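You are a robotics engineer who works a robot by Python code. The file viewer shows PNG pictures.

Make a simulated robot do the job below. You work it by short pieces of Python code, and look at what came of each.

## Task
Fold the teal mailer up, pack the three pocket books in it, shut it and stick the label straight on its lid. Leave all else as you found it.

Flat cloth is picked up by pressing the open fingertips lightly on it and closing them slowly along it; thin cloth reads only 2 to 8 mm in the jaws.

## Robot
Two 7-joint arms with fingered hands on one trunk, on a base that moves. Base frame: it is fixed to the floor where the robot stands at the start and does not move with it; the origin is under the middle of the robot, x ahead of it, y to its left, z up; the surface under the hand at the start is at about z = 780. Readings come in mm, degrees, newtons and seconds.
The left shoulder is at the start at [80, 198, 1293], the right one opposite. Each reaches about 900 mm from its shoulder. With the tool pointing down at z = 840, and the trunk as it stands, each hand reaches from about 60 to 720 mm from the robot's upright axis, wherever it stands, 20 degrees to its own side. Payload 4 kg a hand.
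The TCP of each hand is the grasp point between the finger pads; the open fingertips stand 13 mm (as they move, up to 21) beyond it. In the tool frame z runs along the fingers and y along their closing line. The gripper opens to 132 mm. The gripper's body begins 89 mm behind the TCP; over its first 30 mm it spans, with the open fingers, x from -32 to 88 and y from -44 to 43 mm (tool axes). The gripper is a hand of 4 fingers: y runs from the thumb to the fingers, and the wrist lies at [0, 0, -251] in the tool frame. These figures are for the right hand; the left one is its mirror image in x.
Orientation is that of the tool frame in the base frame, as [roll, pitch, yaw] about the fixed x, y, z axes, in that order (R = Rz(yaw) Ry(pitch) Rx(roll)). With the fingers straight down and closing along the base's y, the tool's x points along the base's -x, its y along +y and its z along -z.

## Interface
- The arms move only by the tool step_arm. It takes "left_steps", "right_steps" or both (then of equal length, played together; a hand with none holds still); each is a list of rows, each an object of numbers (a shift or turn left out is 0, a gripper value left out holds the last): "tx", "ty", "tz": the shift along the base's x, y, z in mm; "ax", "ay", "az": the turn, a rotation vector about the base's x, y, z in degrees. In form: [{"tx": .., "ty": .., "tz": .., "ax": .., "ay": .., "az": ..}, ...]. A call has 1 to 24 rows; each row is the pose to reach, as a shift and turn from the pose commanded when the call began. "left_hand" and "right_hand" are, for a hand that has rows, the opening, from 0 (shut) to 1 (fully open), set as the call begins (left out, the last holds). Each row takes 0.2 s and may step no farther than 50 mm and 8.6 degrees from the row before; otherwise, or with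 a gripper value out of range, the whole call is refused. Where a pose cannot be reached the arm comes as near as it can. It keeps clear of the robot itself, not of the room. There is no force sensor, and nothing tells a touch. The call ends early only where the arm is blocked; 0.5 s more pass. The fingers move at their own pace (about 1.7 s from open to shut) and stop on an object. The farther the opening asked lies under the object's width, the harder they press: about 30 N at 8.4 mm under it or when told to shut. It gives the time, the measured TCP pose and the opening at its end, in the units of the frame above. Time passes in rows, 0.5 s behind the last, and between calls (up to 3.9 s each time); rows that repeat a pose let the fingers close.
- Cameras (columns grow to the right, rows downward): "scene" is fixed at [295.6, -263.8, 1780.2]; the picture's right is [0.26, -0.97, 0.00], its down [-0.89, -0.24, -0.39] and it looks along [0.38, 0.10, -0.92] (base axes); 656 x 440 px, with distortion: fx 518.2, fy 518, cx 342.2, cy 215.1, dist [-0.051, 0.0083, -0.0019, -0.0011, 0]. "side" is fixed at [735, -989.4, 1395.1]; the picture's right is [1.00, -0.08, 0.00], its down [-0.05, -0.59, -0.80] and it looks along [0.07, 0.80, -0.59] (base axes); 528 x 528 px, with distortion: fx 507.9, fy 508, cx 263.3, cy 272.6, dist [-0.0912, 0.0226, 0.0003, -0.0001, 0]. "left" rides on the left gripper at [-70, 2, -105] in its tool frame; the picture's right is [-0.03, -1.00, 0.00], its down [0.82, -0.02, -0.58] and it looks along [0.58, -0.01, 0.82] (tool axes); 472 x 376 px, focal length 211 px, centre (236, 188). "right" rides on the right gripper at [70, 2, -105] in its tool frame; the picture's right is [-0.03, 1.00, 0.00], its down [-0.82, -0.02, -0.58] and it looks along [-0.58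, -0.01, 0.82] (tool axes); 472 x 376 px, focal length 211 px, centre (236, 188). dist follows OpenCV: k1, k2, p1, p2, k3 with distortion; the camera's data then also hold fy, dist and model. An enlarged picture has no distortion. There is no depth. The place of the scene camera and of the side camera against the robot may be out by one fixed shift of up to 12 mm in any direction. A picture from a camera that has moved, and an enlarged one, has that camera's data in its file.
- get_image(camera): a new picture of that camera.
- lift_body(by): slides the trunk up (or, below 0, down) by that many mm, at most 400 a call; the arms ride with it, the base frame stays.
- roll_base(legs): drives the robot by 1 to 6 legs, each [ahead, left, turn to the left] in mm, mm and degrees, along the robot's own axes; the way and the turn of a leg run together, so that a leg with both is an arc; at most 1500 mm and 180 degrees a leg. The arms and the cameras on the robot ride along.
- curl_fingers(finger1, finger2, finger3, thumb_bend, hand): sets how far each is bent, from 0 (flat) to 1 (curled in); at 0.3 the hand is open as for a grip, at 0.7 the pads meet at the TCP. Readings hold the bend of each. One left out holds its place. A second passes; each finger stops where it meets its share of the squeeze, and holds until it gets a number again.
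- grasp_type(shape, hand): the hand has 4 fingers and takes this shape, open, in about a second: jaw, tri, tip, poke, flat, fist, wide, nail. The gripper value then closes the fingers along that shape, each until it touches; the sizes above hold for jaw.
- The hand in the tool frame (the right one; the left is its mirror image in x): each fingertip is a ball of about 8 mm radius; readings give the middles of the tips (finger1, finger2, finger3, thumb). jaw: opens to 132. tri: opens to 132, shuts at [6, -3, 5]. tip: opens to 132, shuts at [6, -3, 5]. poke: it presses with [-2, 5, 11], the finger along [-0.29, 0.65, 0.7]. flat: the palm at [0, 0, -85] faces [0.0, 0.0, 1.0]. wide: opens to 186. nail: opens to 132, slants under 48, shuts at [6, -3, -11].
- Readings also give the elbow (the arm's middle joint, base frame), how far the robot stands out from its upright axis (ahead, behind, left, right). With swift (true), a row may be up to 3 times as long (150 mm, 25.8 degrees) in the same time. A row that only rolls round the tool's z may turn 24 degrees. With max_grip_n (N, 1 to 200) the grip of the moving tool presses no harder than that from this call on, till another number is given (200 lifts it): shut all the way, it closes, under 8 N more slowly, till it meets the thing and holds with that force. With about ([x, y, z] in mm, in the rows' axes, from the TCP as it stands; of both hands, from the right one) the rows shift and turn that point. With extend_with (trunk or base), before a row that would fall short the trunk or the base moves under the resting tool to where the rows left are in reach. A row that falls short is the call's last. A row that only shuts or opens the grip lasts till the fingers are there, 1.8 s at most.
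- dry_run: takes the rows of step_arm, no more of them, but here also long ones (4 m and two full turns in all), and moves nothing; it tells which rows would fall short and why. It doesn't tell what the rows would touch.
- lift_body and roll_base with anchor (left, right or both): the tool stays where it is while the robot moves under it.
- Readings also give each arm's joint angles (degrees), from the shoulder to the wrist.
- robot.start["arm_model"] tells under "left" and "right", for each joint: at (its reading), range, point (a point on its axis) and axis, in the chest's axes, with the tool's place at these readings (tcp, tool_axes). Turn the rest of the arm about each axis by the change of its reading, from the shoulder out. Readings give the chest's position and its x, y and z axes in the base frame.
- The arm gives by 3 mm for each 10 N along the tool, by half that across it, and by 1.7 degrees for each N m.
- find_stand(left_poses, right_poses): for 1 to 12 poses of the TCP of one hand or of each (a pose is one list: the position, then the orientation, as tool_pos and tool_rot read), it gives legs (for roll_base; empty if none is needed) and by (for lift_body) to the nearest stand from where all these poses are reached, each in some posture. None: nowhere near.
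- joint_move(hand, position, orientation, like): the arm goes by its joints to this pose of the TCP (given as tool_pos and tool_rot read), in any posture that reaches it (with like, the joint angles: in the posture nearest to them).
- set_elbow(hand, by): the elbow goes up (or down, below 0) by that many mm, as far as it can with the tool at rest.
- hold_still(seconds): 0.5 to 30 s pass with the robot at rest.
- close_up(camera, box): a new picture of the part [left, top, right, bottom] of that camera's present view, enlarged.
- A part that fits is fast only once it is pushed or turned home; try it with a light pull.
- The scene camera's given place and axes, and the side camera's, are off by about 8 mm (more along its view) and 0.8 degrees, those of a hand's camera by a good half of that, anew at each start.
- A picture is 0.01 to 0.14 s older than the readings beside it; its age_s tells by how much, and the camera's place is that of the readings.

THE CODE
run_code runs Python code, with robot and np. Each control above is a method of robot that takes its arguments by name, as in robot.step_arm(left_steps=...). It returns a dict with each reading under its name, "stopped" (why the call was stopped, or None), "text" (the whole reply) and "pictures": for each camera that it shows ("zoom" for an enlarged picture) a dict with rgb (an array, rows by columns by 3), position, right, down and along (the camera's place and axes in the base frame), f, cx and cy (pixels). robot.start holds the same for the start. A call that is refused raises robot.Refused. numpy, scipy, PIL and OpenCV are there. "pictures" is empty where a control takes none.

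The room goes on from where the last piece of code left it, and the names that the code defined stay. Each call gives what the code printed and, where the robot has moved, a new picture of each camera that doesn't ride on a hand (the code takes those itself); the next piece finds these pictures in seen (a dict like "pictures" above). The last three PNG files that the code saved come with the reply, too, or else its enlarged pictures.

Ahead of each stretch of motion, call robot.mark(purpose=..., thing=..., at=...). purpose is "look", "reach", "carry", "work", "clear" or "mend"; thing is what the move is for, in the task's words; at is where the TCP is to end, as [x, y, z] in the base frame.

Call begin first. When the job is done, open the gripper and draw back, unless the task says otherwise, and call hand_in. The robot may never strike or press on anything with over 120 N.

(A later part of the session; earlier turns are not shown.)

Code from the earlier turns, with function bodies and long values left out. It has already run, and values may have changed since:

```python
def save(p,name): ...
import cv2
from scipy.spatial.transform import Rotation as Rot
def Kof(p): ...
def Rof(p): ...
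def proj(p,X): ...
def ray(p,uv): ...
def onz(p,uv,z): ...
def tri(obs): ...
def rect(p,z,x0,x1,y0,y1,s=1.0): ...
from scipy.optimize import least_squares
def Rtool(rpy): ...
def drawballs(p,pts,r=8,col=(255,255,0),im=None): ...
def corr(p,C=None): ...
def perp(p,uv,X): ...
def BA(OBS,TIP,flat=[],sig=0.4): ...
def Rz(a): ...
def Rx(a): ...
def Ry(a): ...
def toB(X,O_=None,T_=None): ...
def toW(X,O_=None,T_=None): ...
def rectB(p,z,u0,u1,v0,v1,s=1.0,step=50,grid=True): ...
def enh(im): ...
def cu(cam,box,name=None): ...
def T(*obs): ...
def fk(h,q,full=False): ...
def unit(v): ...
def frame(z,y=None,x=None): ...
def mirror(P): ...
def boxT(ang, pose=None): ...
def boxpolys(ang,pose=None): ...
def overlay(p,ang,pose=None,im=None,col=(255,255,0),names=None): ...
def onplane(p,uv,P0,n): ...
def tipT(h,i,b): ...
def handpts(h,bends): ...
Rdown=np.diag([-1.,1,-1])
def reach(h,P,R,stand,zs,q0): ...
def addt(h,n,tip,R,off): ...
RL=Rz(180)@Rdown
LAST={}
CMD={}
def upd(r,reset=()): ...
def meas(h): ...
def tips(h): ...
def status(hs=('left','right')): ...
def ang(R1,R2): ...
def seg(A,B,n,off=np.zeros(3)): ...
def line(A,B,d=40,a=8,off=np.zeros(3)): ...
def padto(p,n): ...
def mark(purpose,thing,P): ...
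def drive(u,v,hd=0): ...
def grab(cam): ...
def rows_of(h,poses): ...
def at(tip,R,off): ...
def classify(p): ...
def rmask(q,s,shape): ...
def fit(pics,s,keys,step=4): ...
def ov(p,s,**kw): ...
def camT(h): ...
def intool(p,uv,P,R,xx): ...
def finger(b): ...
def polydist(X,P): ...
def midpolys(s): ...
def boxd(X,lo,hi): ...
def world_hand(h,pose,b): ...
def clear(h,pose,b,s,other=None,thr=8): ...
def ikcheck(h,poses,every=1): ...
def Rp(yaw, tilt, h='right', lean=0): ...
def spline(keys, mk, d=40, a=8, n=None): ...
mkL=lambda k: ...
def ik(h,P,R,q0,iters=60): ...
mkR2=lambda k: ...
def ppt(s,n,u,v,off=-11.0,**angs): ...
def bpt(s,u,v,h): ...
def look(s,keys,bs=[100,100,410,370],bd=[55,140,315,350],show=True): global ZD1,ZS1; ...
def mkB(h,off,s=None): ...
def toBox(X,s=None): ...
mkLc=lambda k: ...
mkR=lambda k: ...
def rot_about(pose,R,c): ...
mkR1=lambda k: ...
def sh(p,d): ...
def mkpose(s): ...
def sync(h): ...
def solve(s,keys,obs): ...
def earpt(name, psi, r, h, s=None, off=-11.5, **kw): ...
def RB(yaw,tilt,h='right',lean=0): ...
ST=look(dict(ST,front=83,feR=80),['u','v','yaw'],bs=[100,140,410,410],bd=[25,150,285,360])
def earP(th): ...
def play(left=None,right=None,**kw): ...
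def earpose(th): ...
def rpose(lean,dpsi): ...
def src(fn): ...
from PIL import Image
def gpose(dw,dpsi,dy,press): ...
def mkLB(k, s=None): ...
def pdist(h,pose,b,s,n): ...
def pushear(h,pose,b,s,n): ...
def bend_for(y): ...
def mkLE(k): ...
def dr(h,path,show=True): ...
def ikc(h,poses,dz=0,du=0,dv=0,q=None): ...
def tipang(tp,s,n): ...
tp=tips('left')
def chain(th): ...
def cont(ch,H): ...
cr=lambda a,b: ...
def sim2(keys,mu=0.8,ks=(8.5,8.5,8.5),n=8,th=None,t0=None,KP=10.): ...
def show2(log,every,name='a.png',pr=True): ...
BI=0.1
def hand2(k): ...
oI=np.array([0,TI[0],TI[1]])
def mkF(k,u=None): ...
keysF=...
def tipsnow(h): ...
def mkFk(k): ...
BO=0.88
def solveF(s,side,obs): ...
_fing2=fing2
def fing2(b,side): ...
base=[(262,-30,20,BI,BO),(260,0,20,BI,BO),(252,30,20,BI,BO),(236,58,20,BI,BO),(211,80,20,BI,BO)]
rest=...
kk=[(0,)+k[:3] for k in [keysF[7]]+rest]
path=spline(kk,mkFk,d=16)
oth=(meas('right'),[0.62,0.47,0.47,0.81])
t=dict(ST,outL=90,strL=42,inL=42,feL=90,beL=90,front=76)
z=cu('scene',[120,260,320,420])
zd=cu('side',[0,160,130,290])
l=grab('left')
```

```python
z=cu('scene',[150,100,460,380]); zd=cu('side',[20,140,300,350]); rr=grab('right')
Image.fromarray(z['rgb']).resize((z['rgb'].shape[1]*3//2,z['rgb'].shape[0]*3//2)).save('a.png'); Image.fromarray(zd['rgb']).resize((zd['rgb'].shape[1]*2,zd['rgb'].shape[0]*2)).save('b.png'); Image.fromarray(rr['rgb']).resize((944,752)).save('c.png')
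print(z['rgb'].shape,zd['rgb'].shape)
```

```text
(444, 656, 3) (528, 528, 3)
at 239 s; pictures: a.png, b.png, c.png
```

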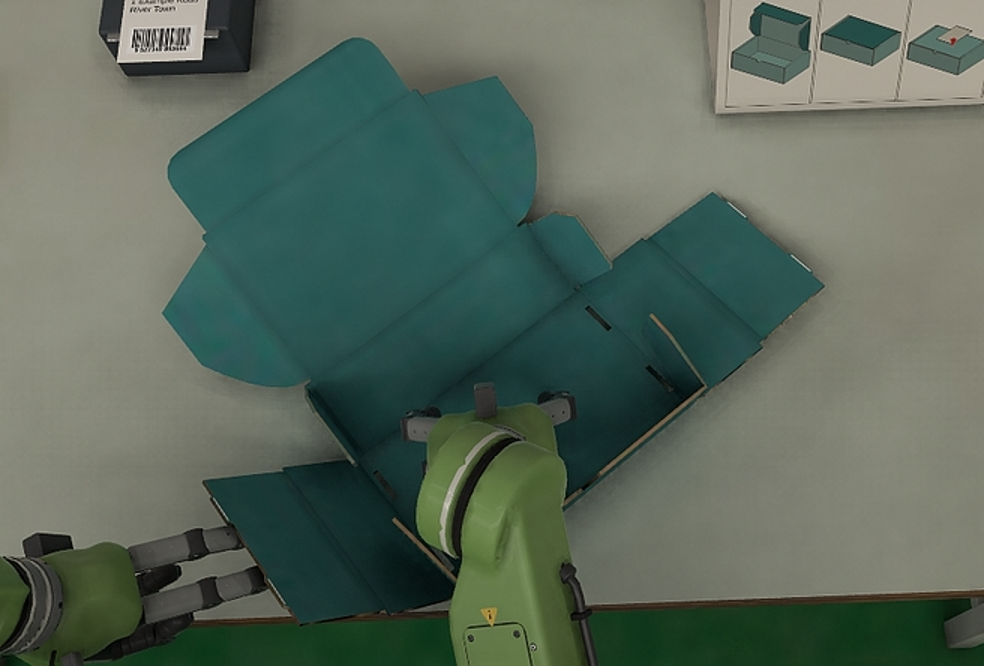

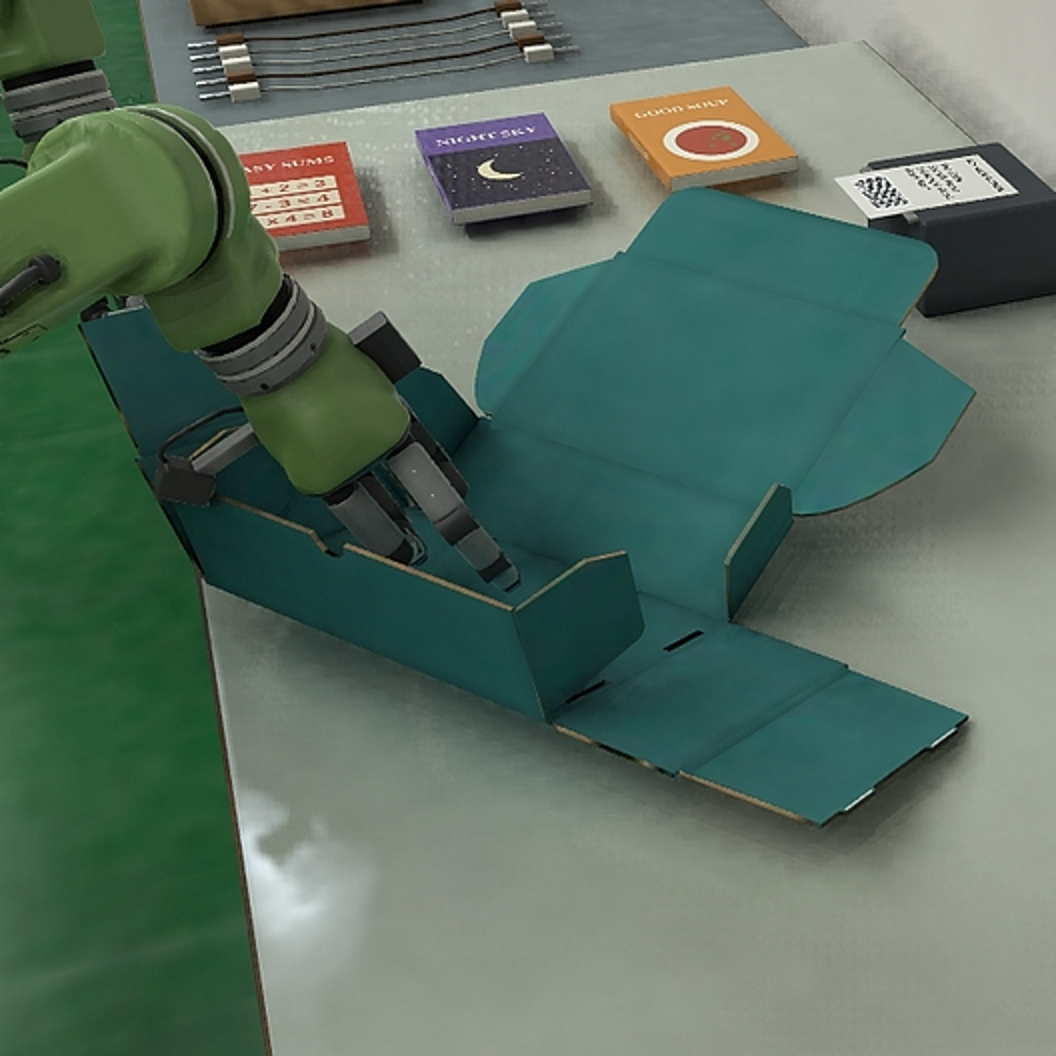

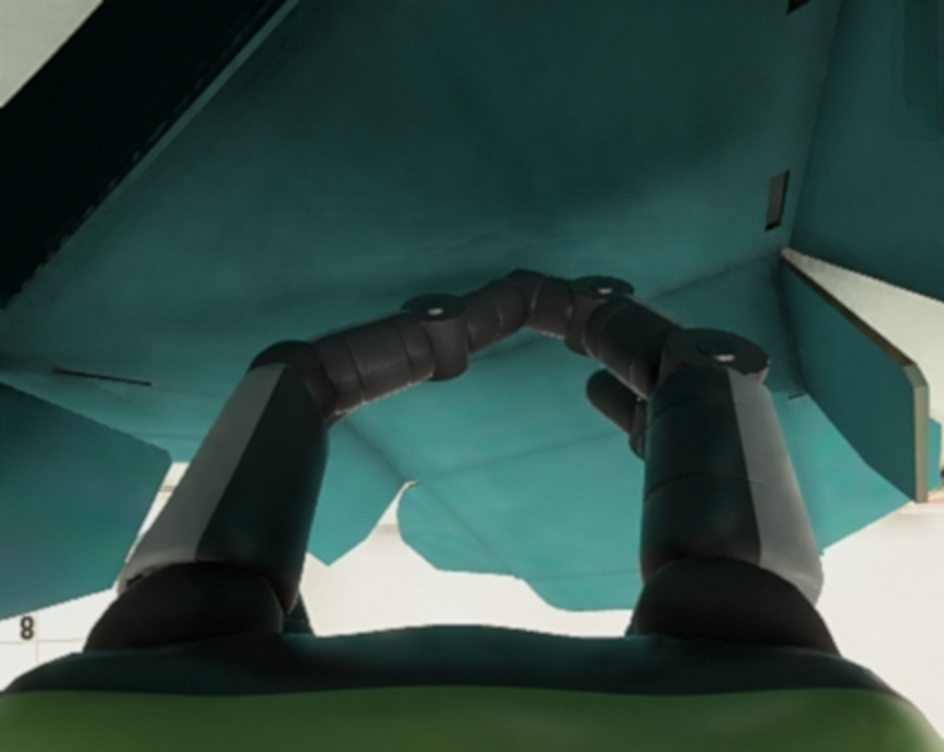

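```python
_mkpose=mkpose
def mkpose(s):
    R,t=_mkpose(s)
    if s.get('pitch',0):
        Rp_=Ry(s['pitch']); c=np.array([78.*np.sign(s['pitch']),0,-3]); t=t+R@(c-Rp_@c); R=R@Rp_
    return R,t
A=lambda x,y:(x/1.5,y/1.5); B_=lambda x,y:(x/2,y/2)
obs=[(z,A(713,192),'inR',71.2,-276.7,0),(z,A(824,286),'inR',-71.2,-276.7,0),(z,A(643,239),'outR',78.4,-197.4,0),(z,A(763,347),'outR',-78.4,-197.4,0),(z,A(579,288),'base',78,-120,0),(z,A(705,386),'front',-152,-118.6,-1.5),(z,A(652,315),'feR',-134.3,-190.5,-1.5),
(z,A(415,90),'lid',303.5,-110.7,0),(z,A(203,235),'lid',303.5,110.7,0),(z,A(306,385),'back',152.5,118.6,0),(z,A(357,463),'base',78,120,0),(z,A(204,481),'inL',71.2,276.7,-1.5),(z,A(301,624),'inL',-71.2,276.7,-1.5),(z,A(283,468),'outL',78.4,197.4,0),(z,A(385,613),'outL',-78.4,197.4,0),(z,A(394,520),'feL',-134.3,190.5,-1.5),(z,A(608,263),'beR',85,-190.5,0),(z,A(557,213),'beR',147,-165.3,0),
(zd,B_(968,717),'inR',71.2,-276.7,0),(zd,B_(820,824),'inR',-71.2,-276.7,0),(zd,B_(847,665),'outR',78.4,-197.4,0),(zd,B_(675,772),'outR',-78.4,-197.4,0),(zd,B_(548,718),'base',-78,-120,0),(zd,B_(512,609),'front',-152,-118.6,-1.5),(zd,B_(625,551),'feR',-134.3,-190.5,-1.5),(zd,B_(729,619),'base',78,-120,0),(zd,B_(617,254),'lid',303.5,110.7,0),(zd,B_(906,331),'lid',303.5,-110.7,0),(zd,B_(80,323),'inL',-71.2,276.7,-1.5),(zd,B_(137,460),'outL',-78.4,197.4,0),(zd,B_(203,578),'base',-78,120,0),(zd,B_(778,485),'beR',134.3,-190.5,0)]
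s=dict(ST,u=-20,v=-130,yaw=40,back=35,lid=0,front=75,outL=45,strL=5,inL=5,beR=70,pitch=2,roll=0,dz=0,outR=0)
s=solve(s,['u','v','yaw','pitch','back','lid','front','outL','inL','beR','feR','feL','outR'],[o for o in obs if not(o[2]=='beR' and o[0] is z)])
Image.fromarray(ov(z,s)).save('a.png'); Image.fromarray(ov(zd,s)).save('b.png')
print(toBox(tips('right'),s).round(0),toBox(tips('left'),s).round(0))
print(clear('right',meas('right'),LAST['right_bend'],s,thr=20)); print(clear('left',meas('left'),[0,.1,.88,.88],s,thr=20))
```

```text
{'u': -35.5, 'v': -124.1, 'yaw': 37.7, 'pitch': 13.3, 'back': 37.9, 'lid': -2.8, 'front': 70.0, 'outL': 49.1, 'inL': 0.2, 'beR': 71.3, 'feR': 85.6, 'feL': 83.7, 'outR': -0.1} res [-0.3  0.6  0.5 -0.3 -0.5 -0.3  0.  -0.3 -1.5  0.9  2.6 -0.6 -0.6 -0.4  0.4 -0.5 -1.   1.1 -1.   1.5  0.  -2.8 -1.  -0.6 -0.8 -0.5 -0.7  0.5  2.6  1.1 -0.4
 -0.4 -0.4 -0.2  0.3 -0.  -0.   0.1 -0.9  0.3 -0.3  1.   0.1 -0.1 -0.   0.7  0.6  1.9  1.1 -0.6 -0.   0.2 -0.7 -0.9 -1.2 -1.5  1.5  0.7 -0.   0.1]
[[  0.  43.  17.]
 [ 41.  52.  40.]
 [ -6. -28.  26.]
 [ -7.  39.  21.]] [[-14. 211.  87.]
 [ 24. 206.  85.]
 [ 50. 281.  79.]
 [ 14. 289.  77.]]
[('base', 'tip0', 5.0), ('front', 'cam', -19.2)]
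[('inL', 'tip1', 1.1)]
at 239 s; pictures: a.png, b.png
```

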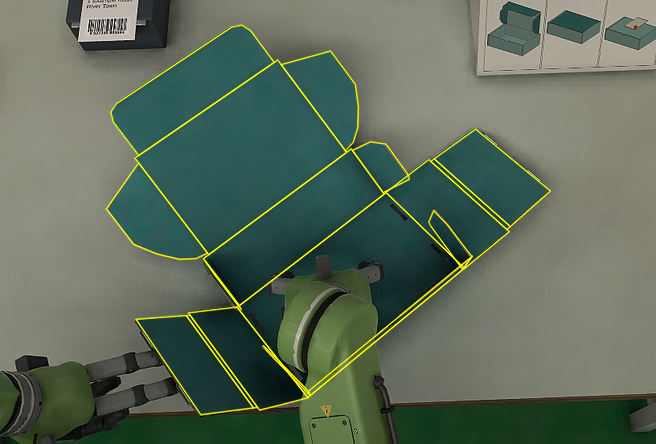

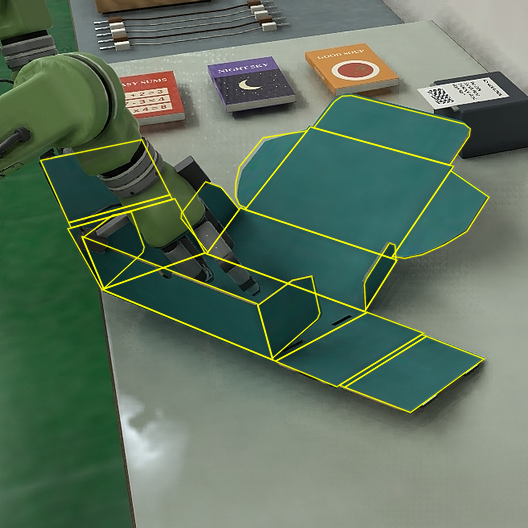

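```python
ST.update(s); SP=dict(ST); SF=dict(ST,pitch=0,back=42,outL=42)
def mkG(k,h='left'):
    # k: B position of the TCP, yaw (about z), tilt about the hand's x (inward), lean about the hand's y
    sg=1 if h=='left' else -1
    return (np.array(k[:3],float),Rz(k[3])@Rx(-sg*k[4])@Ry(k[5])@(RL if h=='left' else Rdown))
def parG(p,h='left',x0=(0,0,0)): return tuple(p[0])+tuple(least_squares(lambda x:Rot.from_matrix(mkG((0,0,0,*x),h)[1].T@p[1]).as_rotvec(),x0).x)
print(np.round(parG(CMD['left']),1),np.round(parG(CMD['right'],'right'),1))
def wallpose(s,v,n,lean=None):
    # left hand pinching the front wall, camera to the left
    a=90-s['front'] if lean is None else lean
    return (ppt(s,'front',-78-n,v,-1.5),Rz(s['yaw'])@Ry(-a)@Rz(-90)@RL)
pW=wallpose(SF,60,50,14); print(np.round(parG(pW,x0=(-50,0,0)),1), pW[1][:,2])
kW=parG(pW,x0=(-50,0,0)); k0=parG(CMD['left'])
keys=[k0,(-186,165,870,16,16,0),(-190,150,925,0,6,0),(-182,60,945,-28,-6,0)]
pathL=spline(keys,mkG)
bL=[.46]*4; oth=(meas('right'),LAST['right_bend'])
for p in pathL: print(p[0].round(0),clear('left',p,bL,SP,other=oth,thr=25))
ikcheck('left',pathL+[sh(pW,(-20,-15,80)),pW]); dr('left',pathL)
```

```text
[-172.1  141.2  839.4   20.1   20.    -0. ] [-39.9 -99.6 825.5   5.9   0.7 -25.8]
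[-148.6 -135.6  829.5  -52.3  -14.    -0. ] [ 0.19  0.15 -0.97]
[-185.  164.  865.] []
[-188.  163.  893.] []
[-190.  156.  914.] []
[-190.  148.  927.] []
[-189.  134.  934.] [('inL', 'f1_2', 24.4)]
[-188.  114.  940.] [('inL', 'tip1', 11.6)]
[-185.   89.  944.] [('inL', 'tip1', -3.7)]
[-182.   60.  945.] [('inL', 'tip1', 6.5)]
  0 [  4. -28.  70.  73. 140. 144.  53.] 0.0 0.0 elbow [-496.  211. 1005.]
  1 [  1. -31.  83.  65. 131. 151.  43.] 0.0 0.0 elbow [-488.  209. 1034.]
  2 [ -2. -30.  89.  60. 120. 159.  32.] 0.0 0.0 elbow [-479.  204. 1051.]
  3 [ -6. -30.  92.  56. 112. 164.  23.] 0.0 0.0 elbow [-473.  199. 1063.]
  4 [-10. -29.  95.  52. 108. 164.  19.] 0.9 0.2 elbow [-470.  192. 1071.]
  5 [-15. -27.  95.  51. 105. 164.  16.] 2.6 0.6 elbow [-466.  183. 1074.]
  6 [-20. -24.  95.  48. 102. 164.  13.] 1.5 0.3 elbow [-460.  172. 1079.]
  7 [-25. -20.  93.  45.  99. 164.  10.] 0.0 0.0 elbow [-452.  158. 1081.]
  8 [-49.  16.  65.  25. 116. 133.  34.] 0.0 0.0 elbow [-414.   42. 1102.]
  9 [-47.  17.  49.  35. 124. 122.  40.] 0.0 0.0 elbow [-407.   50. 1055.]
8 left hand would fall short: row 6 (row 6: joint 3, 6 at its end (1 is at the shoulder); short by 11.0 mm and 4.0 degrees; another posture of the arm reaches the last pose; with extend_with the robot looks for a place from which the rows are in reach)
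at 239 s; pictures: scene, side
```

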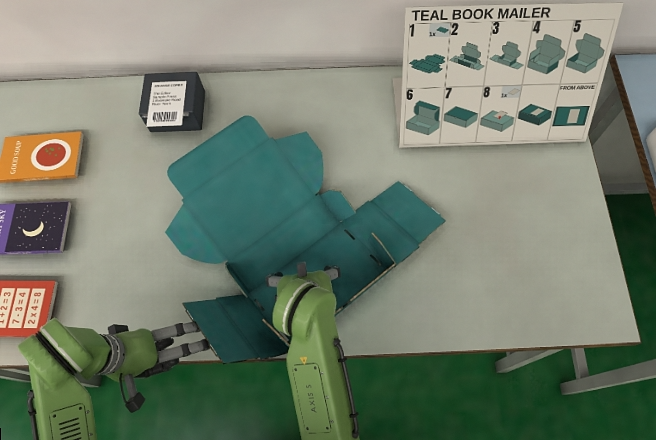

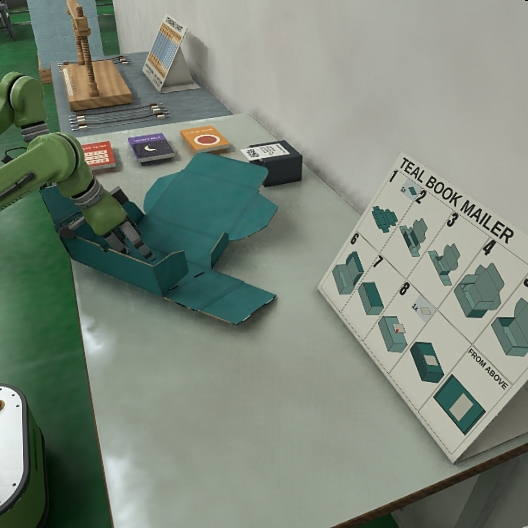

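```python
def mkGR(k): return mkG(k,'right')
oBk=np.array([-18.,0,5]); oFr=np.array([18.,0,5])
def earframe(s,n):
    R,t=boxT(s,mkpose(s))[n]; return R[:,2]
def backpinch(s,lean,r=62,n=12):
    g=ppt(s,'beR',78+n,-118.6-r,-1.5); nn=earframe(s,'beR'); yaw=np.degrees(np.arctan2(nn[1],nn[0]))-90
    return at(g,Rz(yaw)@Ry(lean)@Rdown,oBk),yaw,np.degrees(np.arcsin(nn[2]))
for lean in(-5,-12,-20):
    p,yw,el=backpinch(SF,lean); print(lean,p[0].round(0),round(yw,1),round(el,1),clear('right',p,[.47]*4,SF,thr=10)); ikcheck('right',[p]); dr('right',[sh(CMD['right'],(0,-50,80)),p])
k0=parG(CMD['right'],'right'); print(np.round(k0,1))
keysR=[k0,(-30,-106,803,12,0,-10),(-18,-122,812,19,0,-6),(8,-160,870,30,0,-8),(45,-212,890,42,0,-12)]
pathR=spline(keysR,mkGR,d=30)
for p in pathR: print(p[0].round(0),toBox(p[0],SF).round(0),clear('right',p,[.55,.47,.47,.6],SF,thr=12))
kL=parG(CMD['left']); keysL=[kL,(-195,185,835,20,20,0),(-205,270,830,18,20,0),(-190,360,830,14,20,0)]
pathL=spline(keysL,mkG,d=30); ikcheck('left',pathL,2); dr('left',pathL); print([clear('left',p,[0,.1,.88,.88],SF,thr=15) for p in pathL])
```

```text
-5 [  76. -220.  838.] 50.5 13.8 []
  0 [  4.  65.  -5.  29. 151. 104.   2.] 0.0 0.0 elbow [-241. -213. 1130.]
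10 every row is in reach
-12 [  76. -220.  835.] 50.5 13.8 []
  0 [  7.  56.  -3.  42. 156. 108.  -1.] 0.0 0.0 elbow [-262. -223. 1089.]
9 every row is in reach
-20 [  76. -220.  833.] 50.5 13.8 []
  0 [ 10.  51.  -4.  51. 163. 107.  -3.] 0.0 0.0 elbow [-281. -235. 1061.]
9 every row is in reach
[-39.9 -99.6 825.5   5.9   0.7 -25.8]
[ -38. -101.  810.] [12. 20. 27.] [('table', 'tip3', 11.5), ('base', 'tip3', 8.5)]
[ -32. -105.  803.] [15. 13. 20.] [('table', 'tip3', 6.8), ('base', 'tip3', 3.8)]
[ -21. -117.  809.] [15. -4. 26.] [('base', 'tip0', 10.9)]
[  -9. -134.  829.] [ 14. -24.  46.] []
[  -1. -147.  855.] [ 13. -40.  72.] []
[  12. -166.  874.] [ 12. -62.  91.] []
[  28. -188.  885.] [ 11. -90. 102.] []
[  45. -212.  890.] [  10. -119.  107.] []
  0 [  7. -24.  55.  84. 146. 141.  57.] 0.0 0.0 elbow [-506.  213.  975.]
  2 [ 16. -29.  62.  78. 146. 141.  46.] 0.0 0.0 elbow [-514.  219.  986.]
  4 [ 25. -28.  69.  68. 146. 142.  34.] 0.0 0.0 elbow [-504.  231. 1002.]
  6 [ 32. -22.  72.  55. 145. 143.  24.] 0.0 0.0 elbow [-478.  255. 1019.]
  7 [ 34. -16.  72.  48. 144. 142.  20.] 0.0 0.0 elbow [-462.  271. 1028.]
8 every row is in reach
[[('inL', 'tip0', -1.0)], [], [], [], [], [], [], []]
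at 239 s; pictures: scene, side
```

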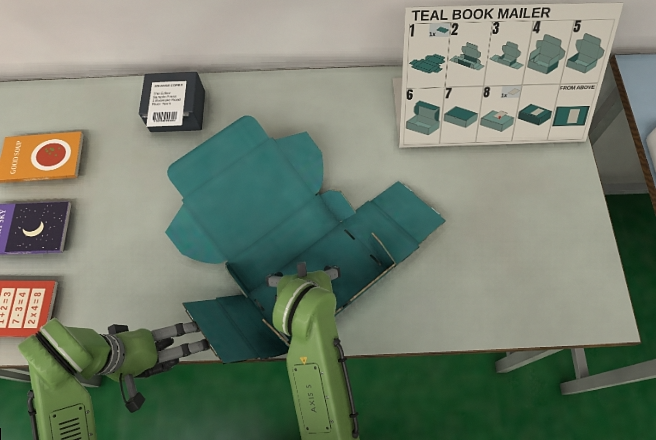

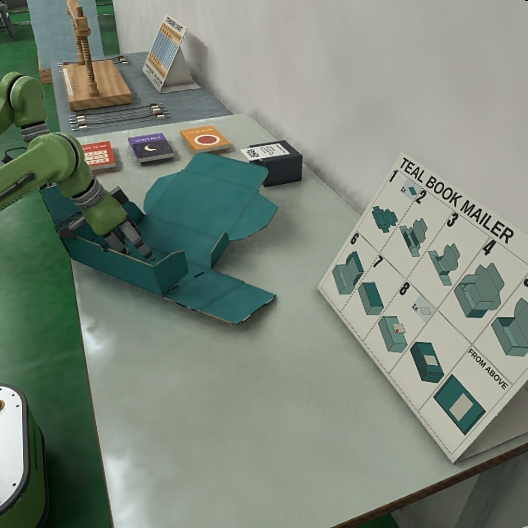

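```python
keysR=[k0,(-30,-106,801.5,12,0,-10),(-18,-122,810,19,0,-6),(8,-160,870,31,0,-6),(42,-208,892,44,0,-8)]
pathR=spline(keysR,mkGR,d=30,n=9); pathL=spline(keysL,mkG,d=30,n=9)
mark('mend','teal mailer: set it flat and reach its back-right ear again',pathR[-1][0])
play(left=pathL,right=pathR,right_hand=0.55); status(); print(LAST['right_fingertips'])
z=cu('scene',[150,100,460,380]); zd=cu('side',[20,140,300,350]); rr=grab('right')
Image.fromarray(ov(z,SF)).resize((984,666)).save('a.png'); Image.fromarray(zd['rgb']).resize((1056,1056)).save('b.png'); Image.fromarray(np.hstack([rr['rgb'],ov(rr,SF)])).resize((1416,564)).save('c.png')
```

```text
left P [-189.2  360.6  827.6] err [ 0.8  0.6 -2.4] roterr [ 0.1  0.3 -0.2] gap 70.9 bend [0.0, 0.1, 0.88, 0.93] 
  q [34.3, -9.6, 56.0, 63.2, 134.8, 154.6, 11.6] 
  tips [[-183.8, 264.7, 877.4], [-151.3, 280.7, 865.3], [-170.1, 357.1, 853.7], [-204.1, 345.7, 860.7]]
right P [  44.4 -208.4  890.8] err [ 2.4 -0.4 -1.2] roterr [ 0.2  0.8 -0.2] gap 72.7 bend [0.48, 0.48, 0.48, 0.48] 
  q [4.5, 36.2, 42.0, 22.8, 146.1, 118.6, 2.7] 
  tips [[1.3, -187.6, 882.9], [27.6, -163.6, 887.8], [87.8, -227.2, 888.2], [61.6, -252.1, 882.9]]
t 242.1 chest [-633.6   10.2 1252.6]
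[[17.7, 44.7, 6.2], [-18.2, 43.9, 6.0], [-17.9, -43.7, 4.5], [18.6, -43.6, 5.0]]
at 242 s; pictures: scene, side, a.png, b.png, c.png
```

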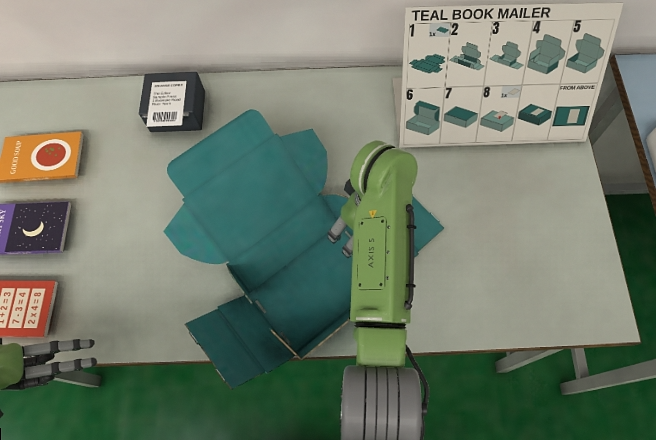

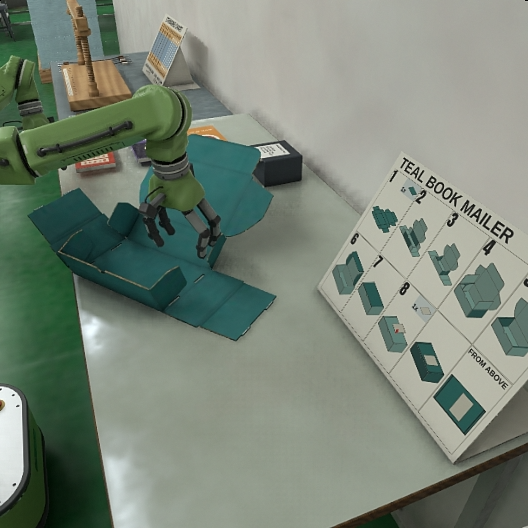

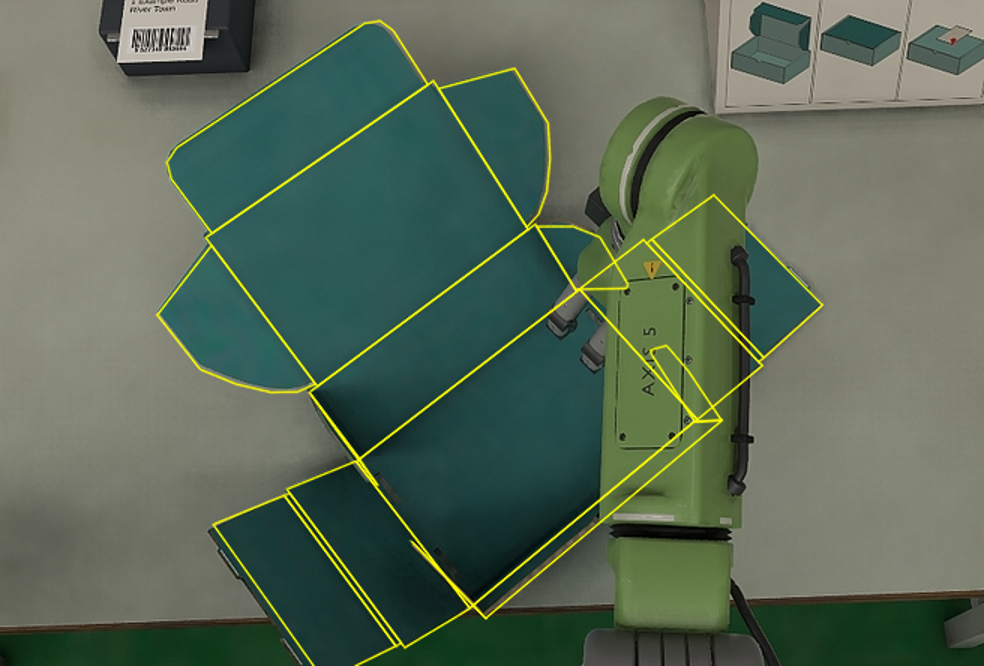

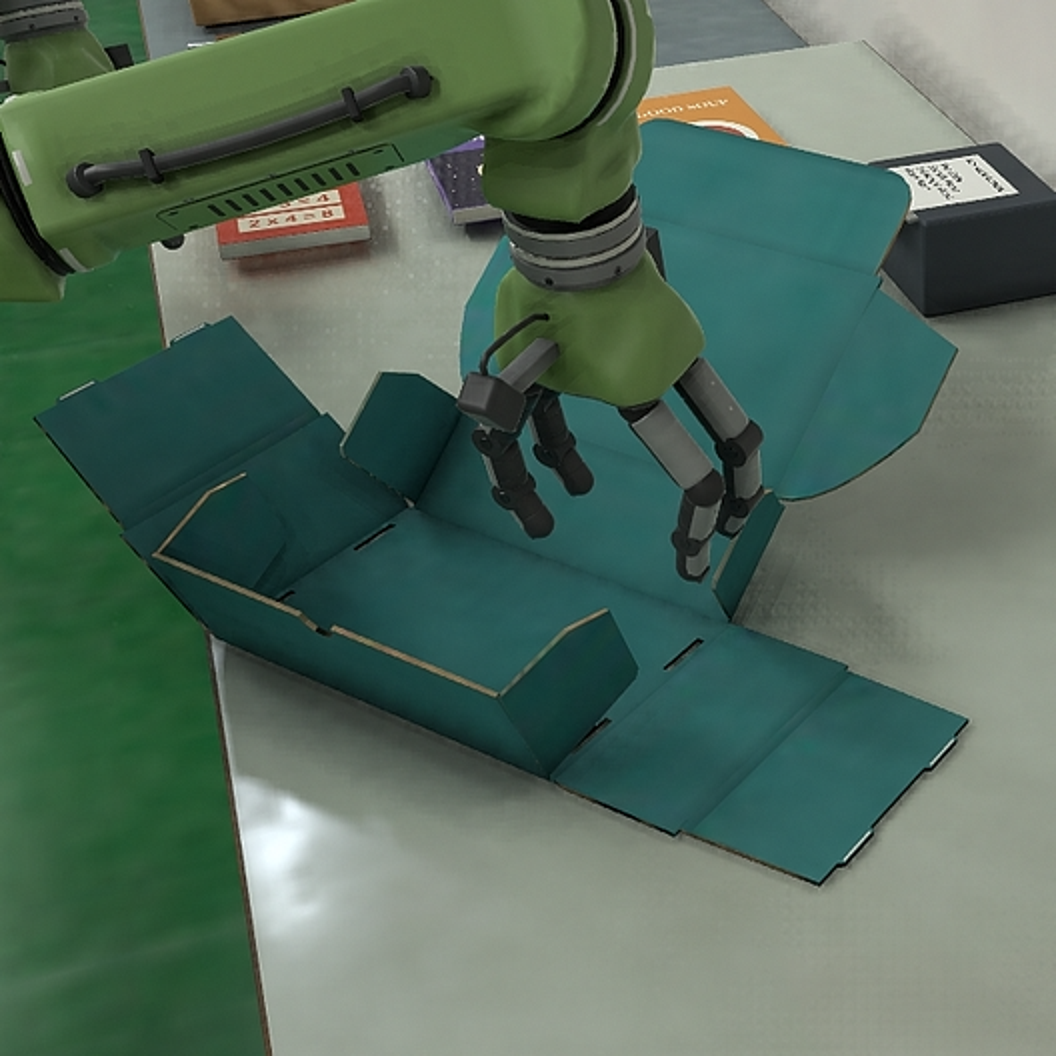

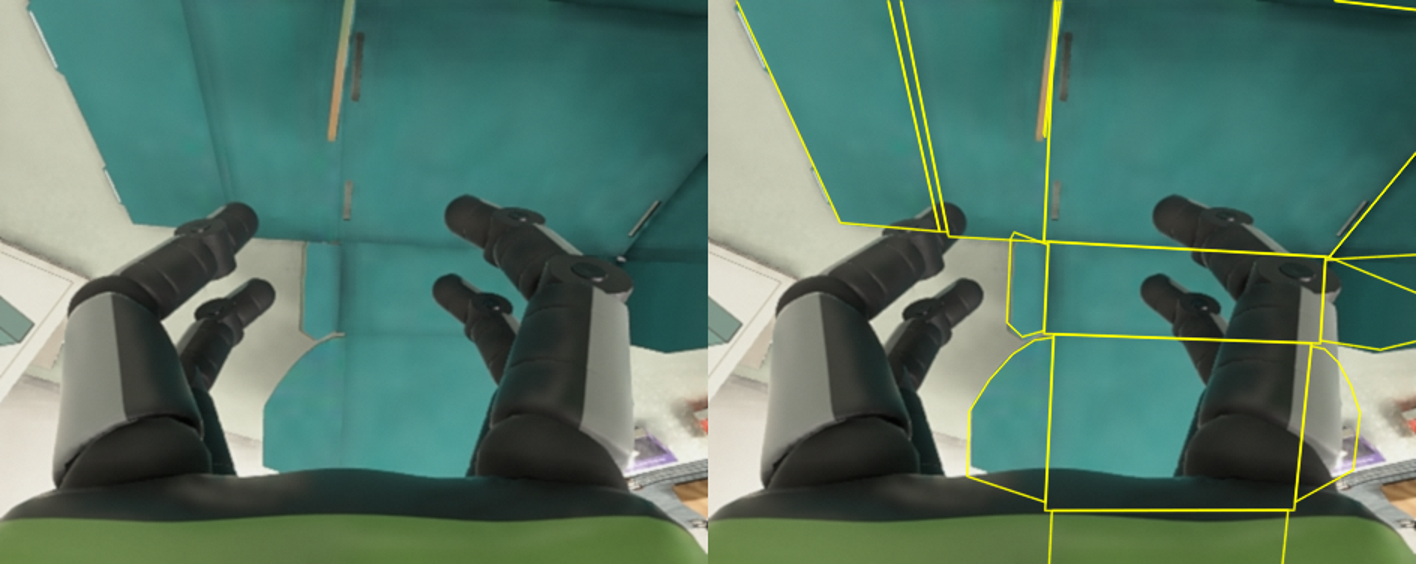

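```python
obs=[(zd,B_(968,719),'inR',71.2,-276.7,0),(zd,B_(820,882),'inR',-71.2,-276.7,0),(zd,B_(848,667),'outR',78.4,-197.4,0),(zd,B_(675,832),'outR',-78.4,-197.4,0),(zd,B_(552,777),'base',-78,-120,0),(zd,B_(499,695),'front',-152,-118.6,-1.5),(zd,B_(607,610),'feR',-134.3,-190.5,-1.5),(zd,B_(729,622),'base',78,-120,0),(zd,B_(881,276),'lid',303.5,-110.7,0),(zd,B_(35,416),'inL',-71.2,276.7,0),(zd,B_(232,317),'inL',71.2,276.7,0),(zd,B_(122,535),'outL',-78.4,197.4,0),(zd,B_(326,413),'outL',78.4,197.4,0),(zd,B_(206,628),'base',-78,120,0),(zd,B_(158,553),'front',-152,118.6,-1.5),(zd,B_(245,475),'feL',-134.3,190.5,-1.5),(zd,B_(381,373),'beL',134.3,190.5,0),(zd,B_(418,373),'beL',147,165.3,0),(zd,B_(783,502),'back',152.5,-118.6,-3),(zd,B_(712,588),'beR',82,-189,-1.5),
(z,A(822,305),'inR',-71.2,-276.7,0),(z,A(431,83),'lid',303.5,-110.7,0),(z,A(206,237),'lid',303.5,110.7,0),(z,A(309,391),'back',152.5,118.6,0),(z,A(357,462),'base',78,120,0),(z,A(209,530),'inL',71.2,276.7,0),(z,A(286,491),'outL',78.4,197.4,0),
(rr,A(132,223),'inR',71.2,-276.7,0),(rr,A(340,242),'base',78,-120,0),(rr,A(302,241),'beR',82,-189,-1.5),(rr,A(301,328),'beR',134.3,-190.5,-1.5),(rr,A(331,139),'feR',-134.3,-190.5,-1.5),(rr,A(343,334),'back',152.5,-113,0)]
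s=solve(SF,['u','v','yaw','back','lid','front','outL','inL','beR','feR','feL','beL'],obs); SF=s; ST.update(s)
p,yw,el=backpinch(SF,-8); print(p[0],yw,el,toBox(p[0]+p[1]@oBk))
z2=cu('side',[125,220,235,300]); im=ov(z2,SF); 
for X in tips('right'):
    uv=proj(corr(z2),toW(X)); cv2.circle(im,tuple(int(a) for a in uv),4,(255,0,0),1)
Image.fromarray(im).resize((1056,1056)).save('a.png')
im=ov(rr,SF)
for X in tips('right'):
    uv=proj(corr(rr),toW(X)); cv2.circle(im,tuple(int(a) for a in uv),4,(255,0,0),1)
Image.fromarray(im).resize((944,752)).save('b.png')
```

```text
{'u': -35.0, 'v': -124.0, 'yaw': 37.8, 'back': 39.0, 'lid': -2.3, 'front': 72.7, 'outL': 39.9, 'inL': -1.4, 'beR': 73.2, 'feR': 85.8, 'feL': 83.4, 'beL': 87.5} res [-0.4  0.2 -0.7  0.6 -0.5 -0.8 -0.5  0.9 -0.7  1.5 -0.2 -0.2  0.5  0.4  0.6  0.5 -0.5 -0.8 -1.3 -0.1 -1.1 -1.3 -1.8 -0.6 -0.5 -0.3  4.4  4.1 -3.  -0.3 -0.
  0.2  0.1  0.8 -0.8  0.7  0.7  1.9  0.3  0.1 -0.4 -0.9 -1.5 -2.1 -1.9 -1.2 -1.  -0.6  0.3 -2.1 -0.3 -0.2 -0.8 -0.5 -0.2 -0.  -1.6 -0.4  1.3 -0.4 -0.9 -0.1
  0.1  1.  -0.7 -0.9]
[  77.   -216.09  838.79] 48.5581345457401 12.980527561005685 [  50.25 -137.96   53.34]
at 242 s; pictures: a.png, b.png
```

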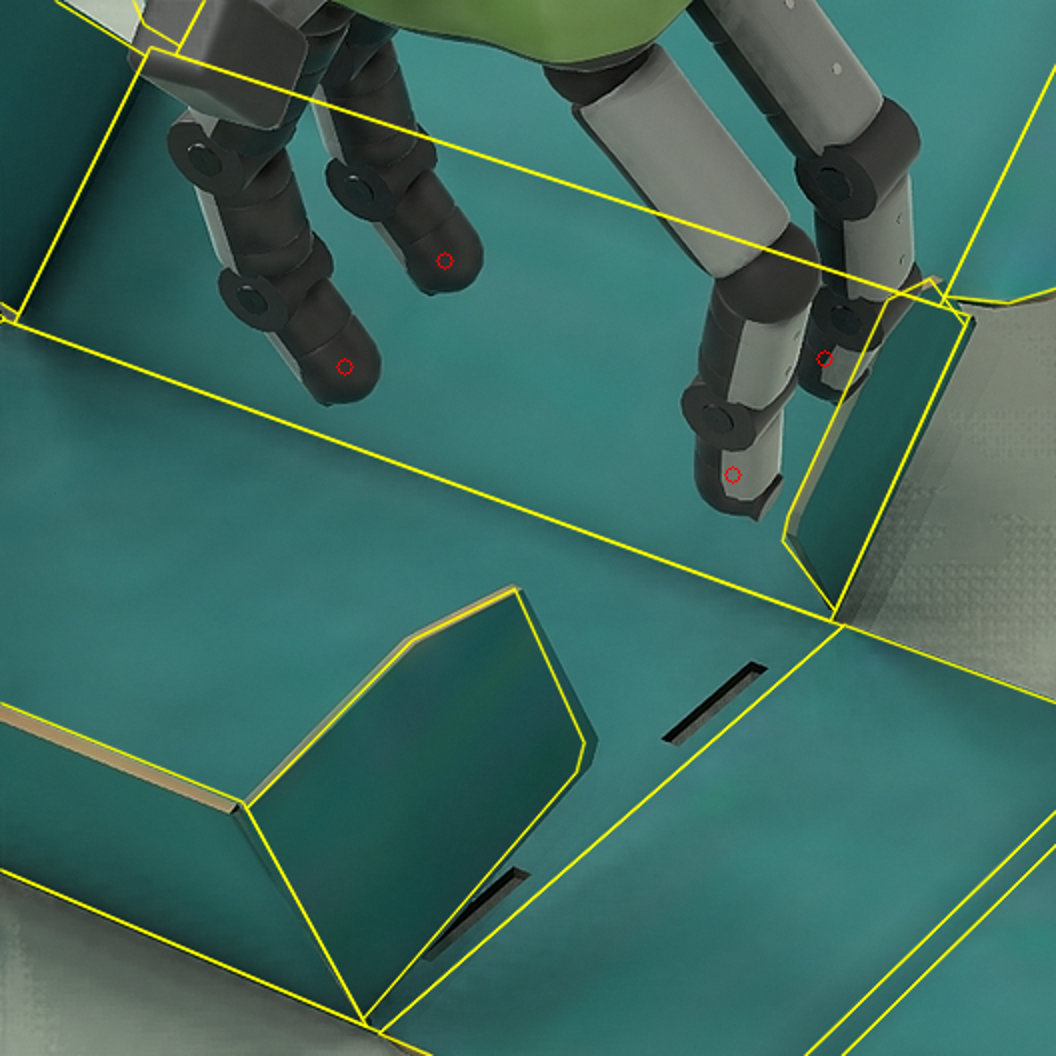

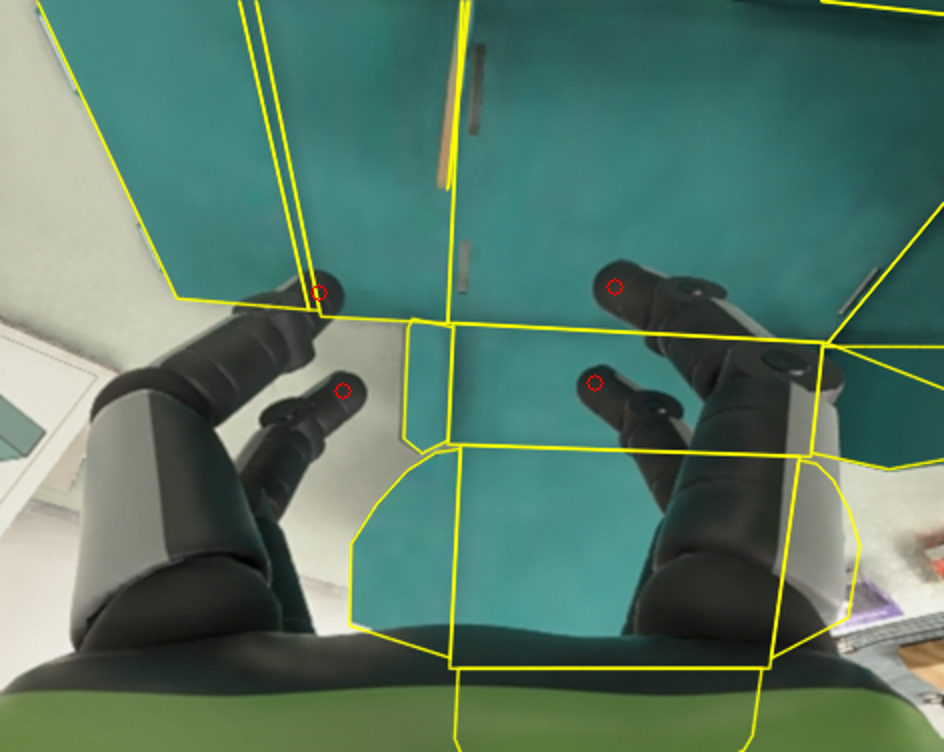

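```python
p,yw,el=backpinch(SF,-8,r=62.5,n=13)
g=p[0]+p[1]@oBk; R=Rz(yw)@Rx(5)@Ry(-8)@Rdown; print(R[:,1],earframe(SF,'beR'))
pP=at(g+np.array([-2,0.3,1]),R,oBk)
path=line(CMD['right'],pP,d=22)
for q in path: print(clear('right',q,[.48]*4,SF,thr=12))
mark('reach','teal mailer: back-right ear',pP[0])
play(right=path); status()
def earco(X,s,n):
    R,t=boxT(s,mkpose(s))[n]; q=(np.asarray(X)-t)@R; return np.stack([np.abs(q[...,1])-118.6,np.abs(q[...,0])-78,q[...,2]+1.5],-1).round(1)
tp=tips('right'); print('r,n,off',earco(tp[[1,2]],SF,'beR'),earco(tp[[1,2]].mean(0),SF,'beR'))
```

```text
[-0.75  0.66  0.09] [-0.73  0.64  0.22]
[]
[]
[]
right hand would fall short: row 3 (row 3: the arm is stretched; short by 4.0 mm and 0.0 degrees; the last pose is in reach with the trunk moved by -50.0 mm; with extend_with the robot looks for a place from which the rows are in reach)
right fingertips at the last pose, as now bent (base frame): [[637.0, -189.0, 837.0], [653.0, -157.0, 841.0], [733.0, -193.0, 834.0], [717.0, -225.0, 829.0]]
Traceback (most recent call last):
  File "code129", line 8, in <module>
    play(right=path); status()
    ~~~~^^^^^^^^^^^^
  File "code73", line 9, in play
    return _play(**out,**kw)
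  File "code55", line 17, in play
    if not force and not dry: raise RuntimeError('not in reach, nothing moved')
                              ^^^^^^^^^^^^^^^^^^^^^^^^^^^^^^^^^^^^^^^^^^^^^^^^^
RuntimeError: not in reach, nothing moved
at 242 s; pictures: scene, side
```

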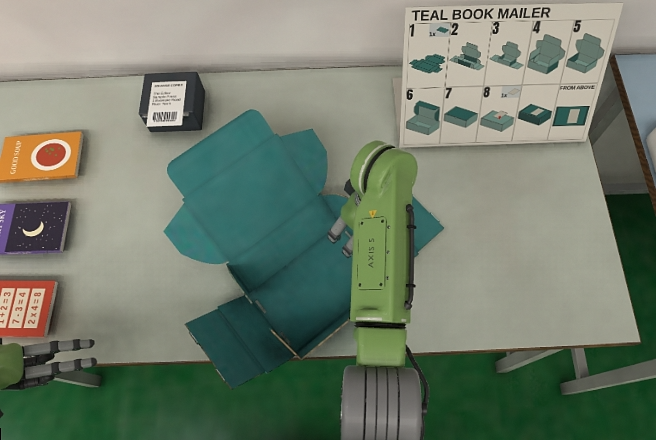

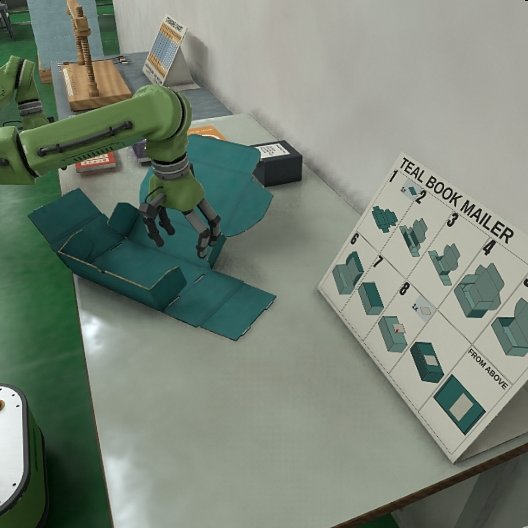

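```python
R=Rz(yw)@Ry(-14)@Rdown
pP=at(g+np.array([-1.5,0.3,1]),R,oBk)
path=line(CMD['right'],pP,d=22)
print([clear('right',q,[.48]*4,SF,thr=12) for q in path])
mark('reach','teal mailer: back-right ear',pP[0])
play(right=path); status()
def earco(X,s,n):
    R,t=boxT(s,mkpose(s))[n]; q=(np.asarray(X)-t)@R; return np.stack([np.abs(q[...,1])-118.6,np.abs(q[...,0])-78,q[...,2]+1.5],-1).round(1)
tp=tips('right'); print('r,n,off',earco(tp[[1,2]],SF,'beR'),earco(tp[[1,2]].mean(0),SF,'beR'))
```

```text
[[], [], []]
left P [-189.1  360.7  827.7] err [ 0.9  0.7 -2.3] roterr [ 0.1  0.3 -0.2] gap 70.9 bend [0.0, 0.1, 0.88, 0.93] 
  q [34.3, -9.6, 56.0, 63.2, 134.8, 154.6, 11.6] 
  tips [[-183.6, 264.8, 877.5], [-151.2, 280.8, 865.4], [-170.0, 357.1, 853.8], [-204.0, 345.7, 860.8]]
right P [  77.2 -217.   839.2] err [ 1.3 -1.2  0.4] roterr [ 0.3  0.8 -0.4] gap 72.7 bend [0.48, 0.48, 0.48, 0.48] 
  q [7.2, 46.8, 23.0, 21.6, 160.4, 101.2, 2.8] 
  tips [[33.3, -198.8, 829.6], [57.2, -173.5, 838.3], [122.1, -232.4, 838.5], [98.3, -258.6, 829.3]]
t 243.8 chest [-633.5   10.  1252.6]
r,n,off [[ 55.8   7.2  42.4]
 [ 71.8  19.1 -42.9]] [63.8 13.2 -0.3]
at 244 s; pictures: scene, side
```

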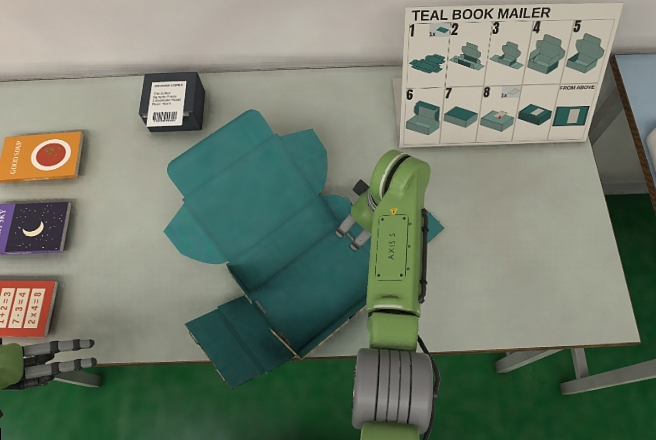

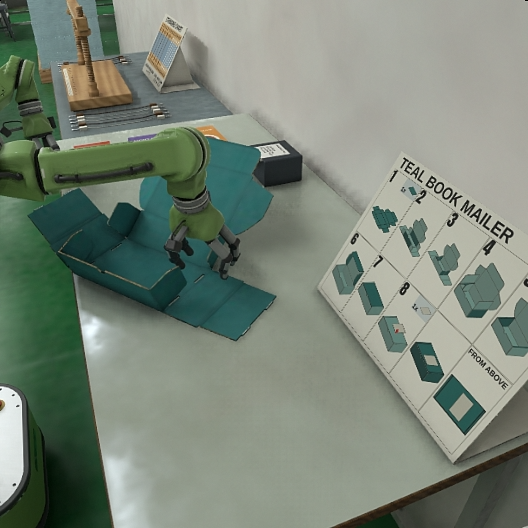

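```python
upd(robot.curl_fingers(hand='right',finger2=0.85,finger3=0.85)); status(); print(LAST['right_fingertips'])
```

```text
left P [-189.1  360.6  827.7] err [ 0.9  0.6 -2.3] roterr [ 0.1  0.3 -0.2] gap 70.9 bend [0.0, 0.1, 0.88, 0.93] 
  q [34.3, -9.6, 56.0, 63.2, 134.8, 154.6, 11.6] 
  tips [[-183.7, 264.7, 877.5], [-151.2, 280.7, 865.4], [-170.0, 357.0, 853.8], [-204.0, 345.6, 860.8]]
right P [  76.9 -216.9  838.8] err [ 1.  -1.2 -0. ] roterr [ 0.3  0.8 -0.5] gap 73.9 bend [0.48, 0.72, 0.72, 0.48] 
  q [7.2, 46.8, 22.9, 21.6, 160.4, 101.2, 2.8] 
  tips [[33.0, -198.6, 829.2], [83.0, -199.5, 845.1], [93.0, -208.8, 844.9], [98.0, -258.5, 828.9]]
t 245.0 chest [-633.5   10.  1252.6]
[[17.7, 44.7, 6.2], [-18.0, 7.2, -2.0], [-17.8, -6.5, -2.0], [18.6, -43.6, 5.0]]
at 245 s; pictures: scene, side
```

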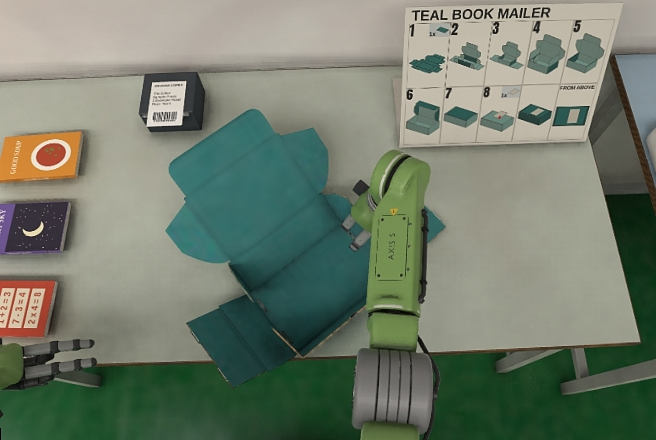

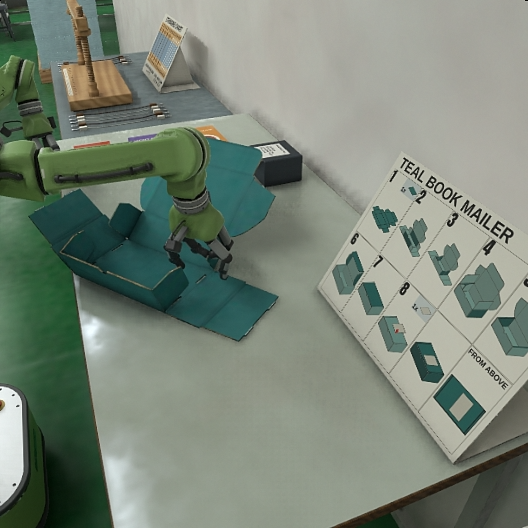

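```python
tn=tipsnow('right'); print(((tn-CMD['right'][0])@CMD['right'][1]).round(0))
zd=cu('side',[140,220,280,345]); rr=grab('right'); z=cu('scene',[150,100,460,380])
Image.fromarray(np.hstack([zd['rgb'],ov(zd,SF)])).save('a.png'); Image.fromarray(np.hstack([rr['rgb'],ov(rr,SF)])).resize((1416,564)).save('b.png')
```

```text
[[ 18.  45.   6.]
 [-17.   7.  -2.]
 [-18.  -7.  -2.]
 [ 18. -44.   6.]]
at 245 s; pictures: scene, side, a.png, b.png
```

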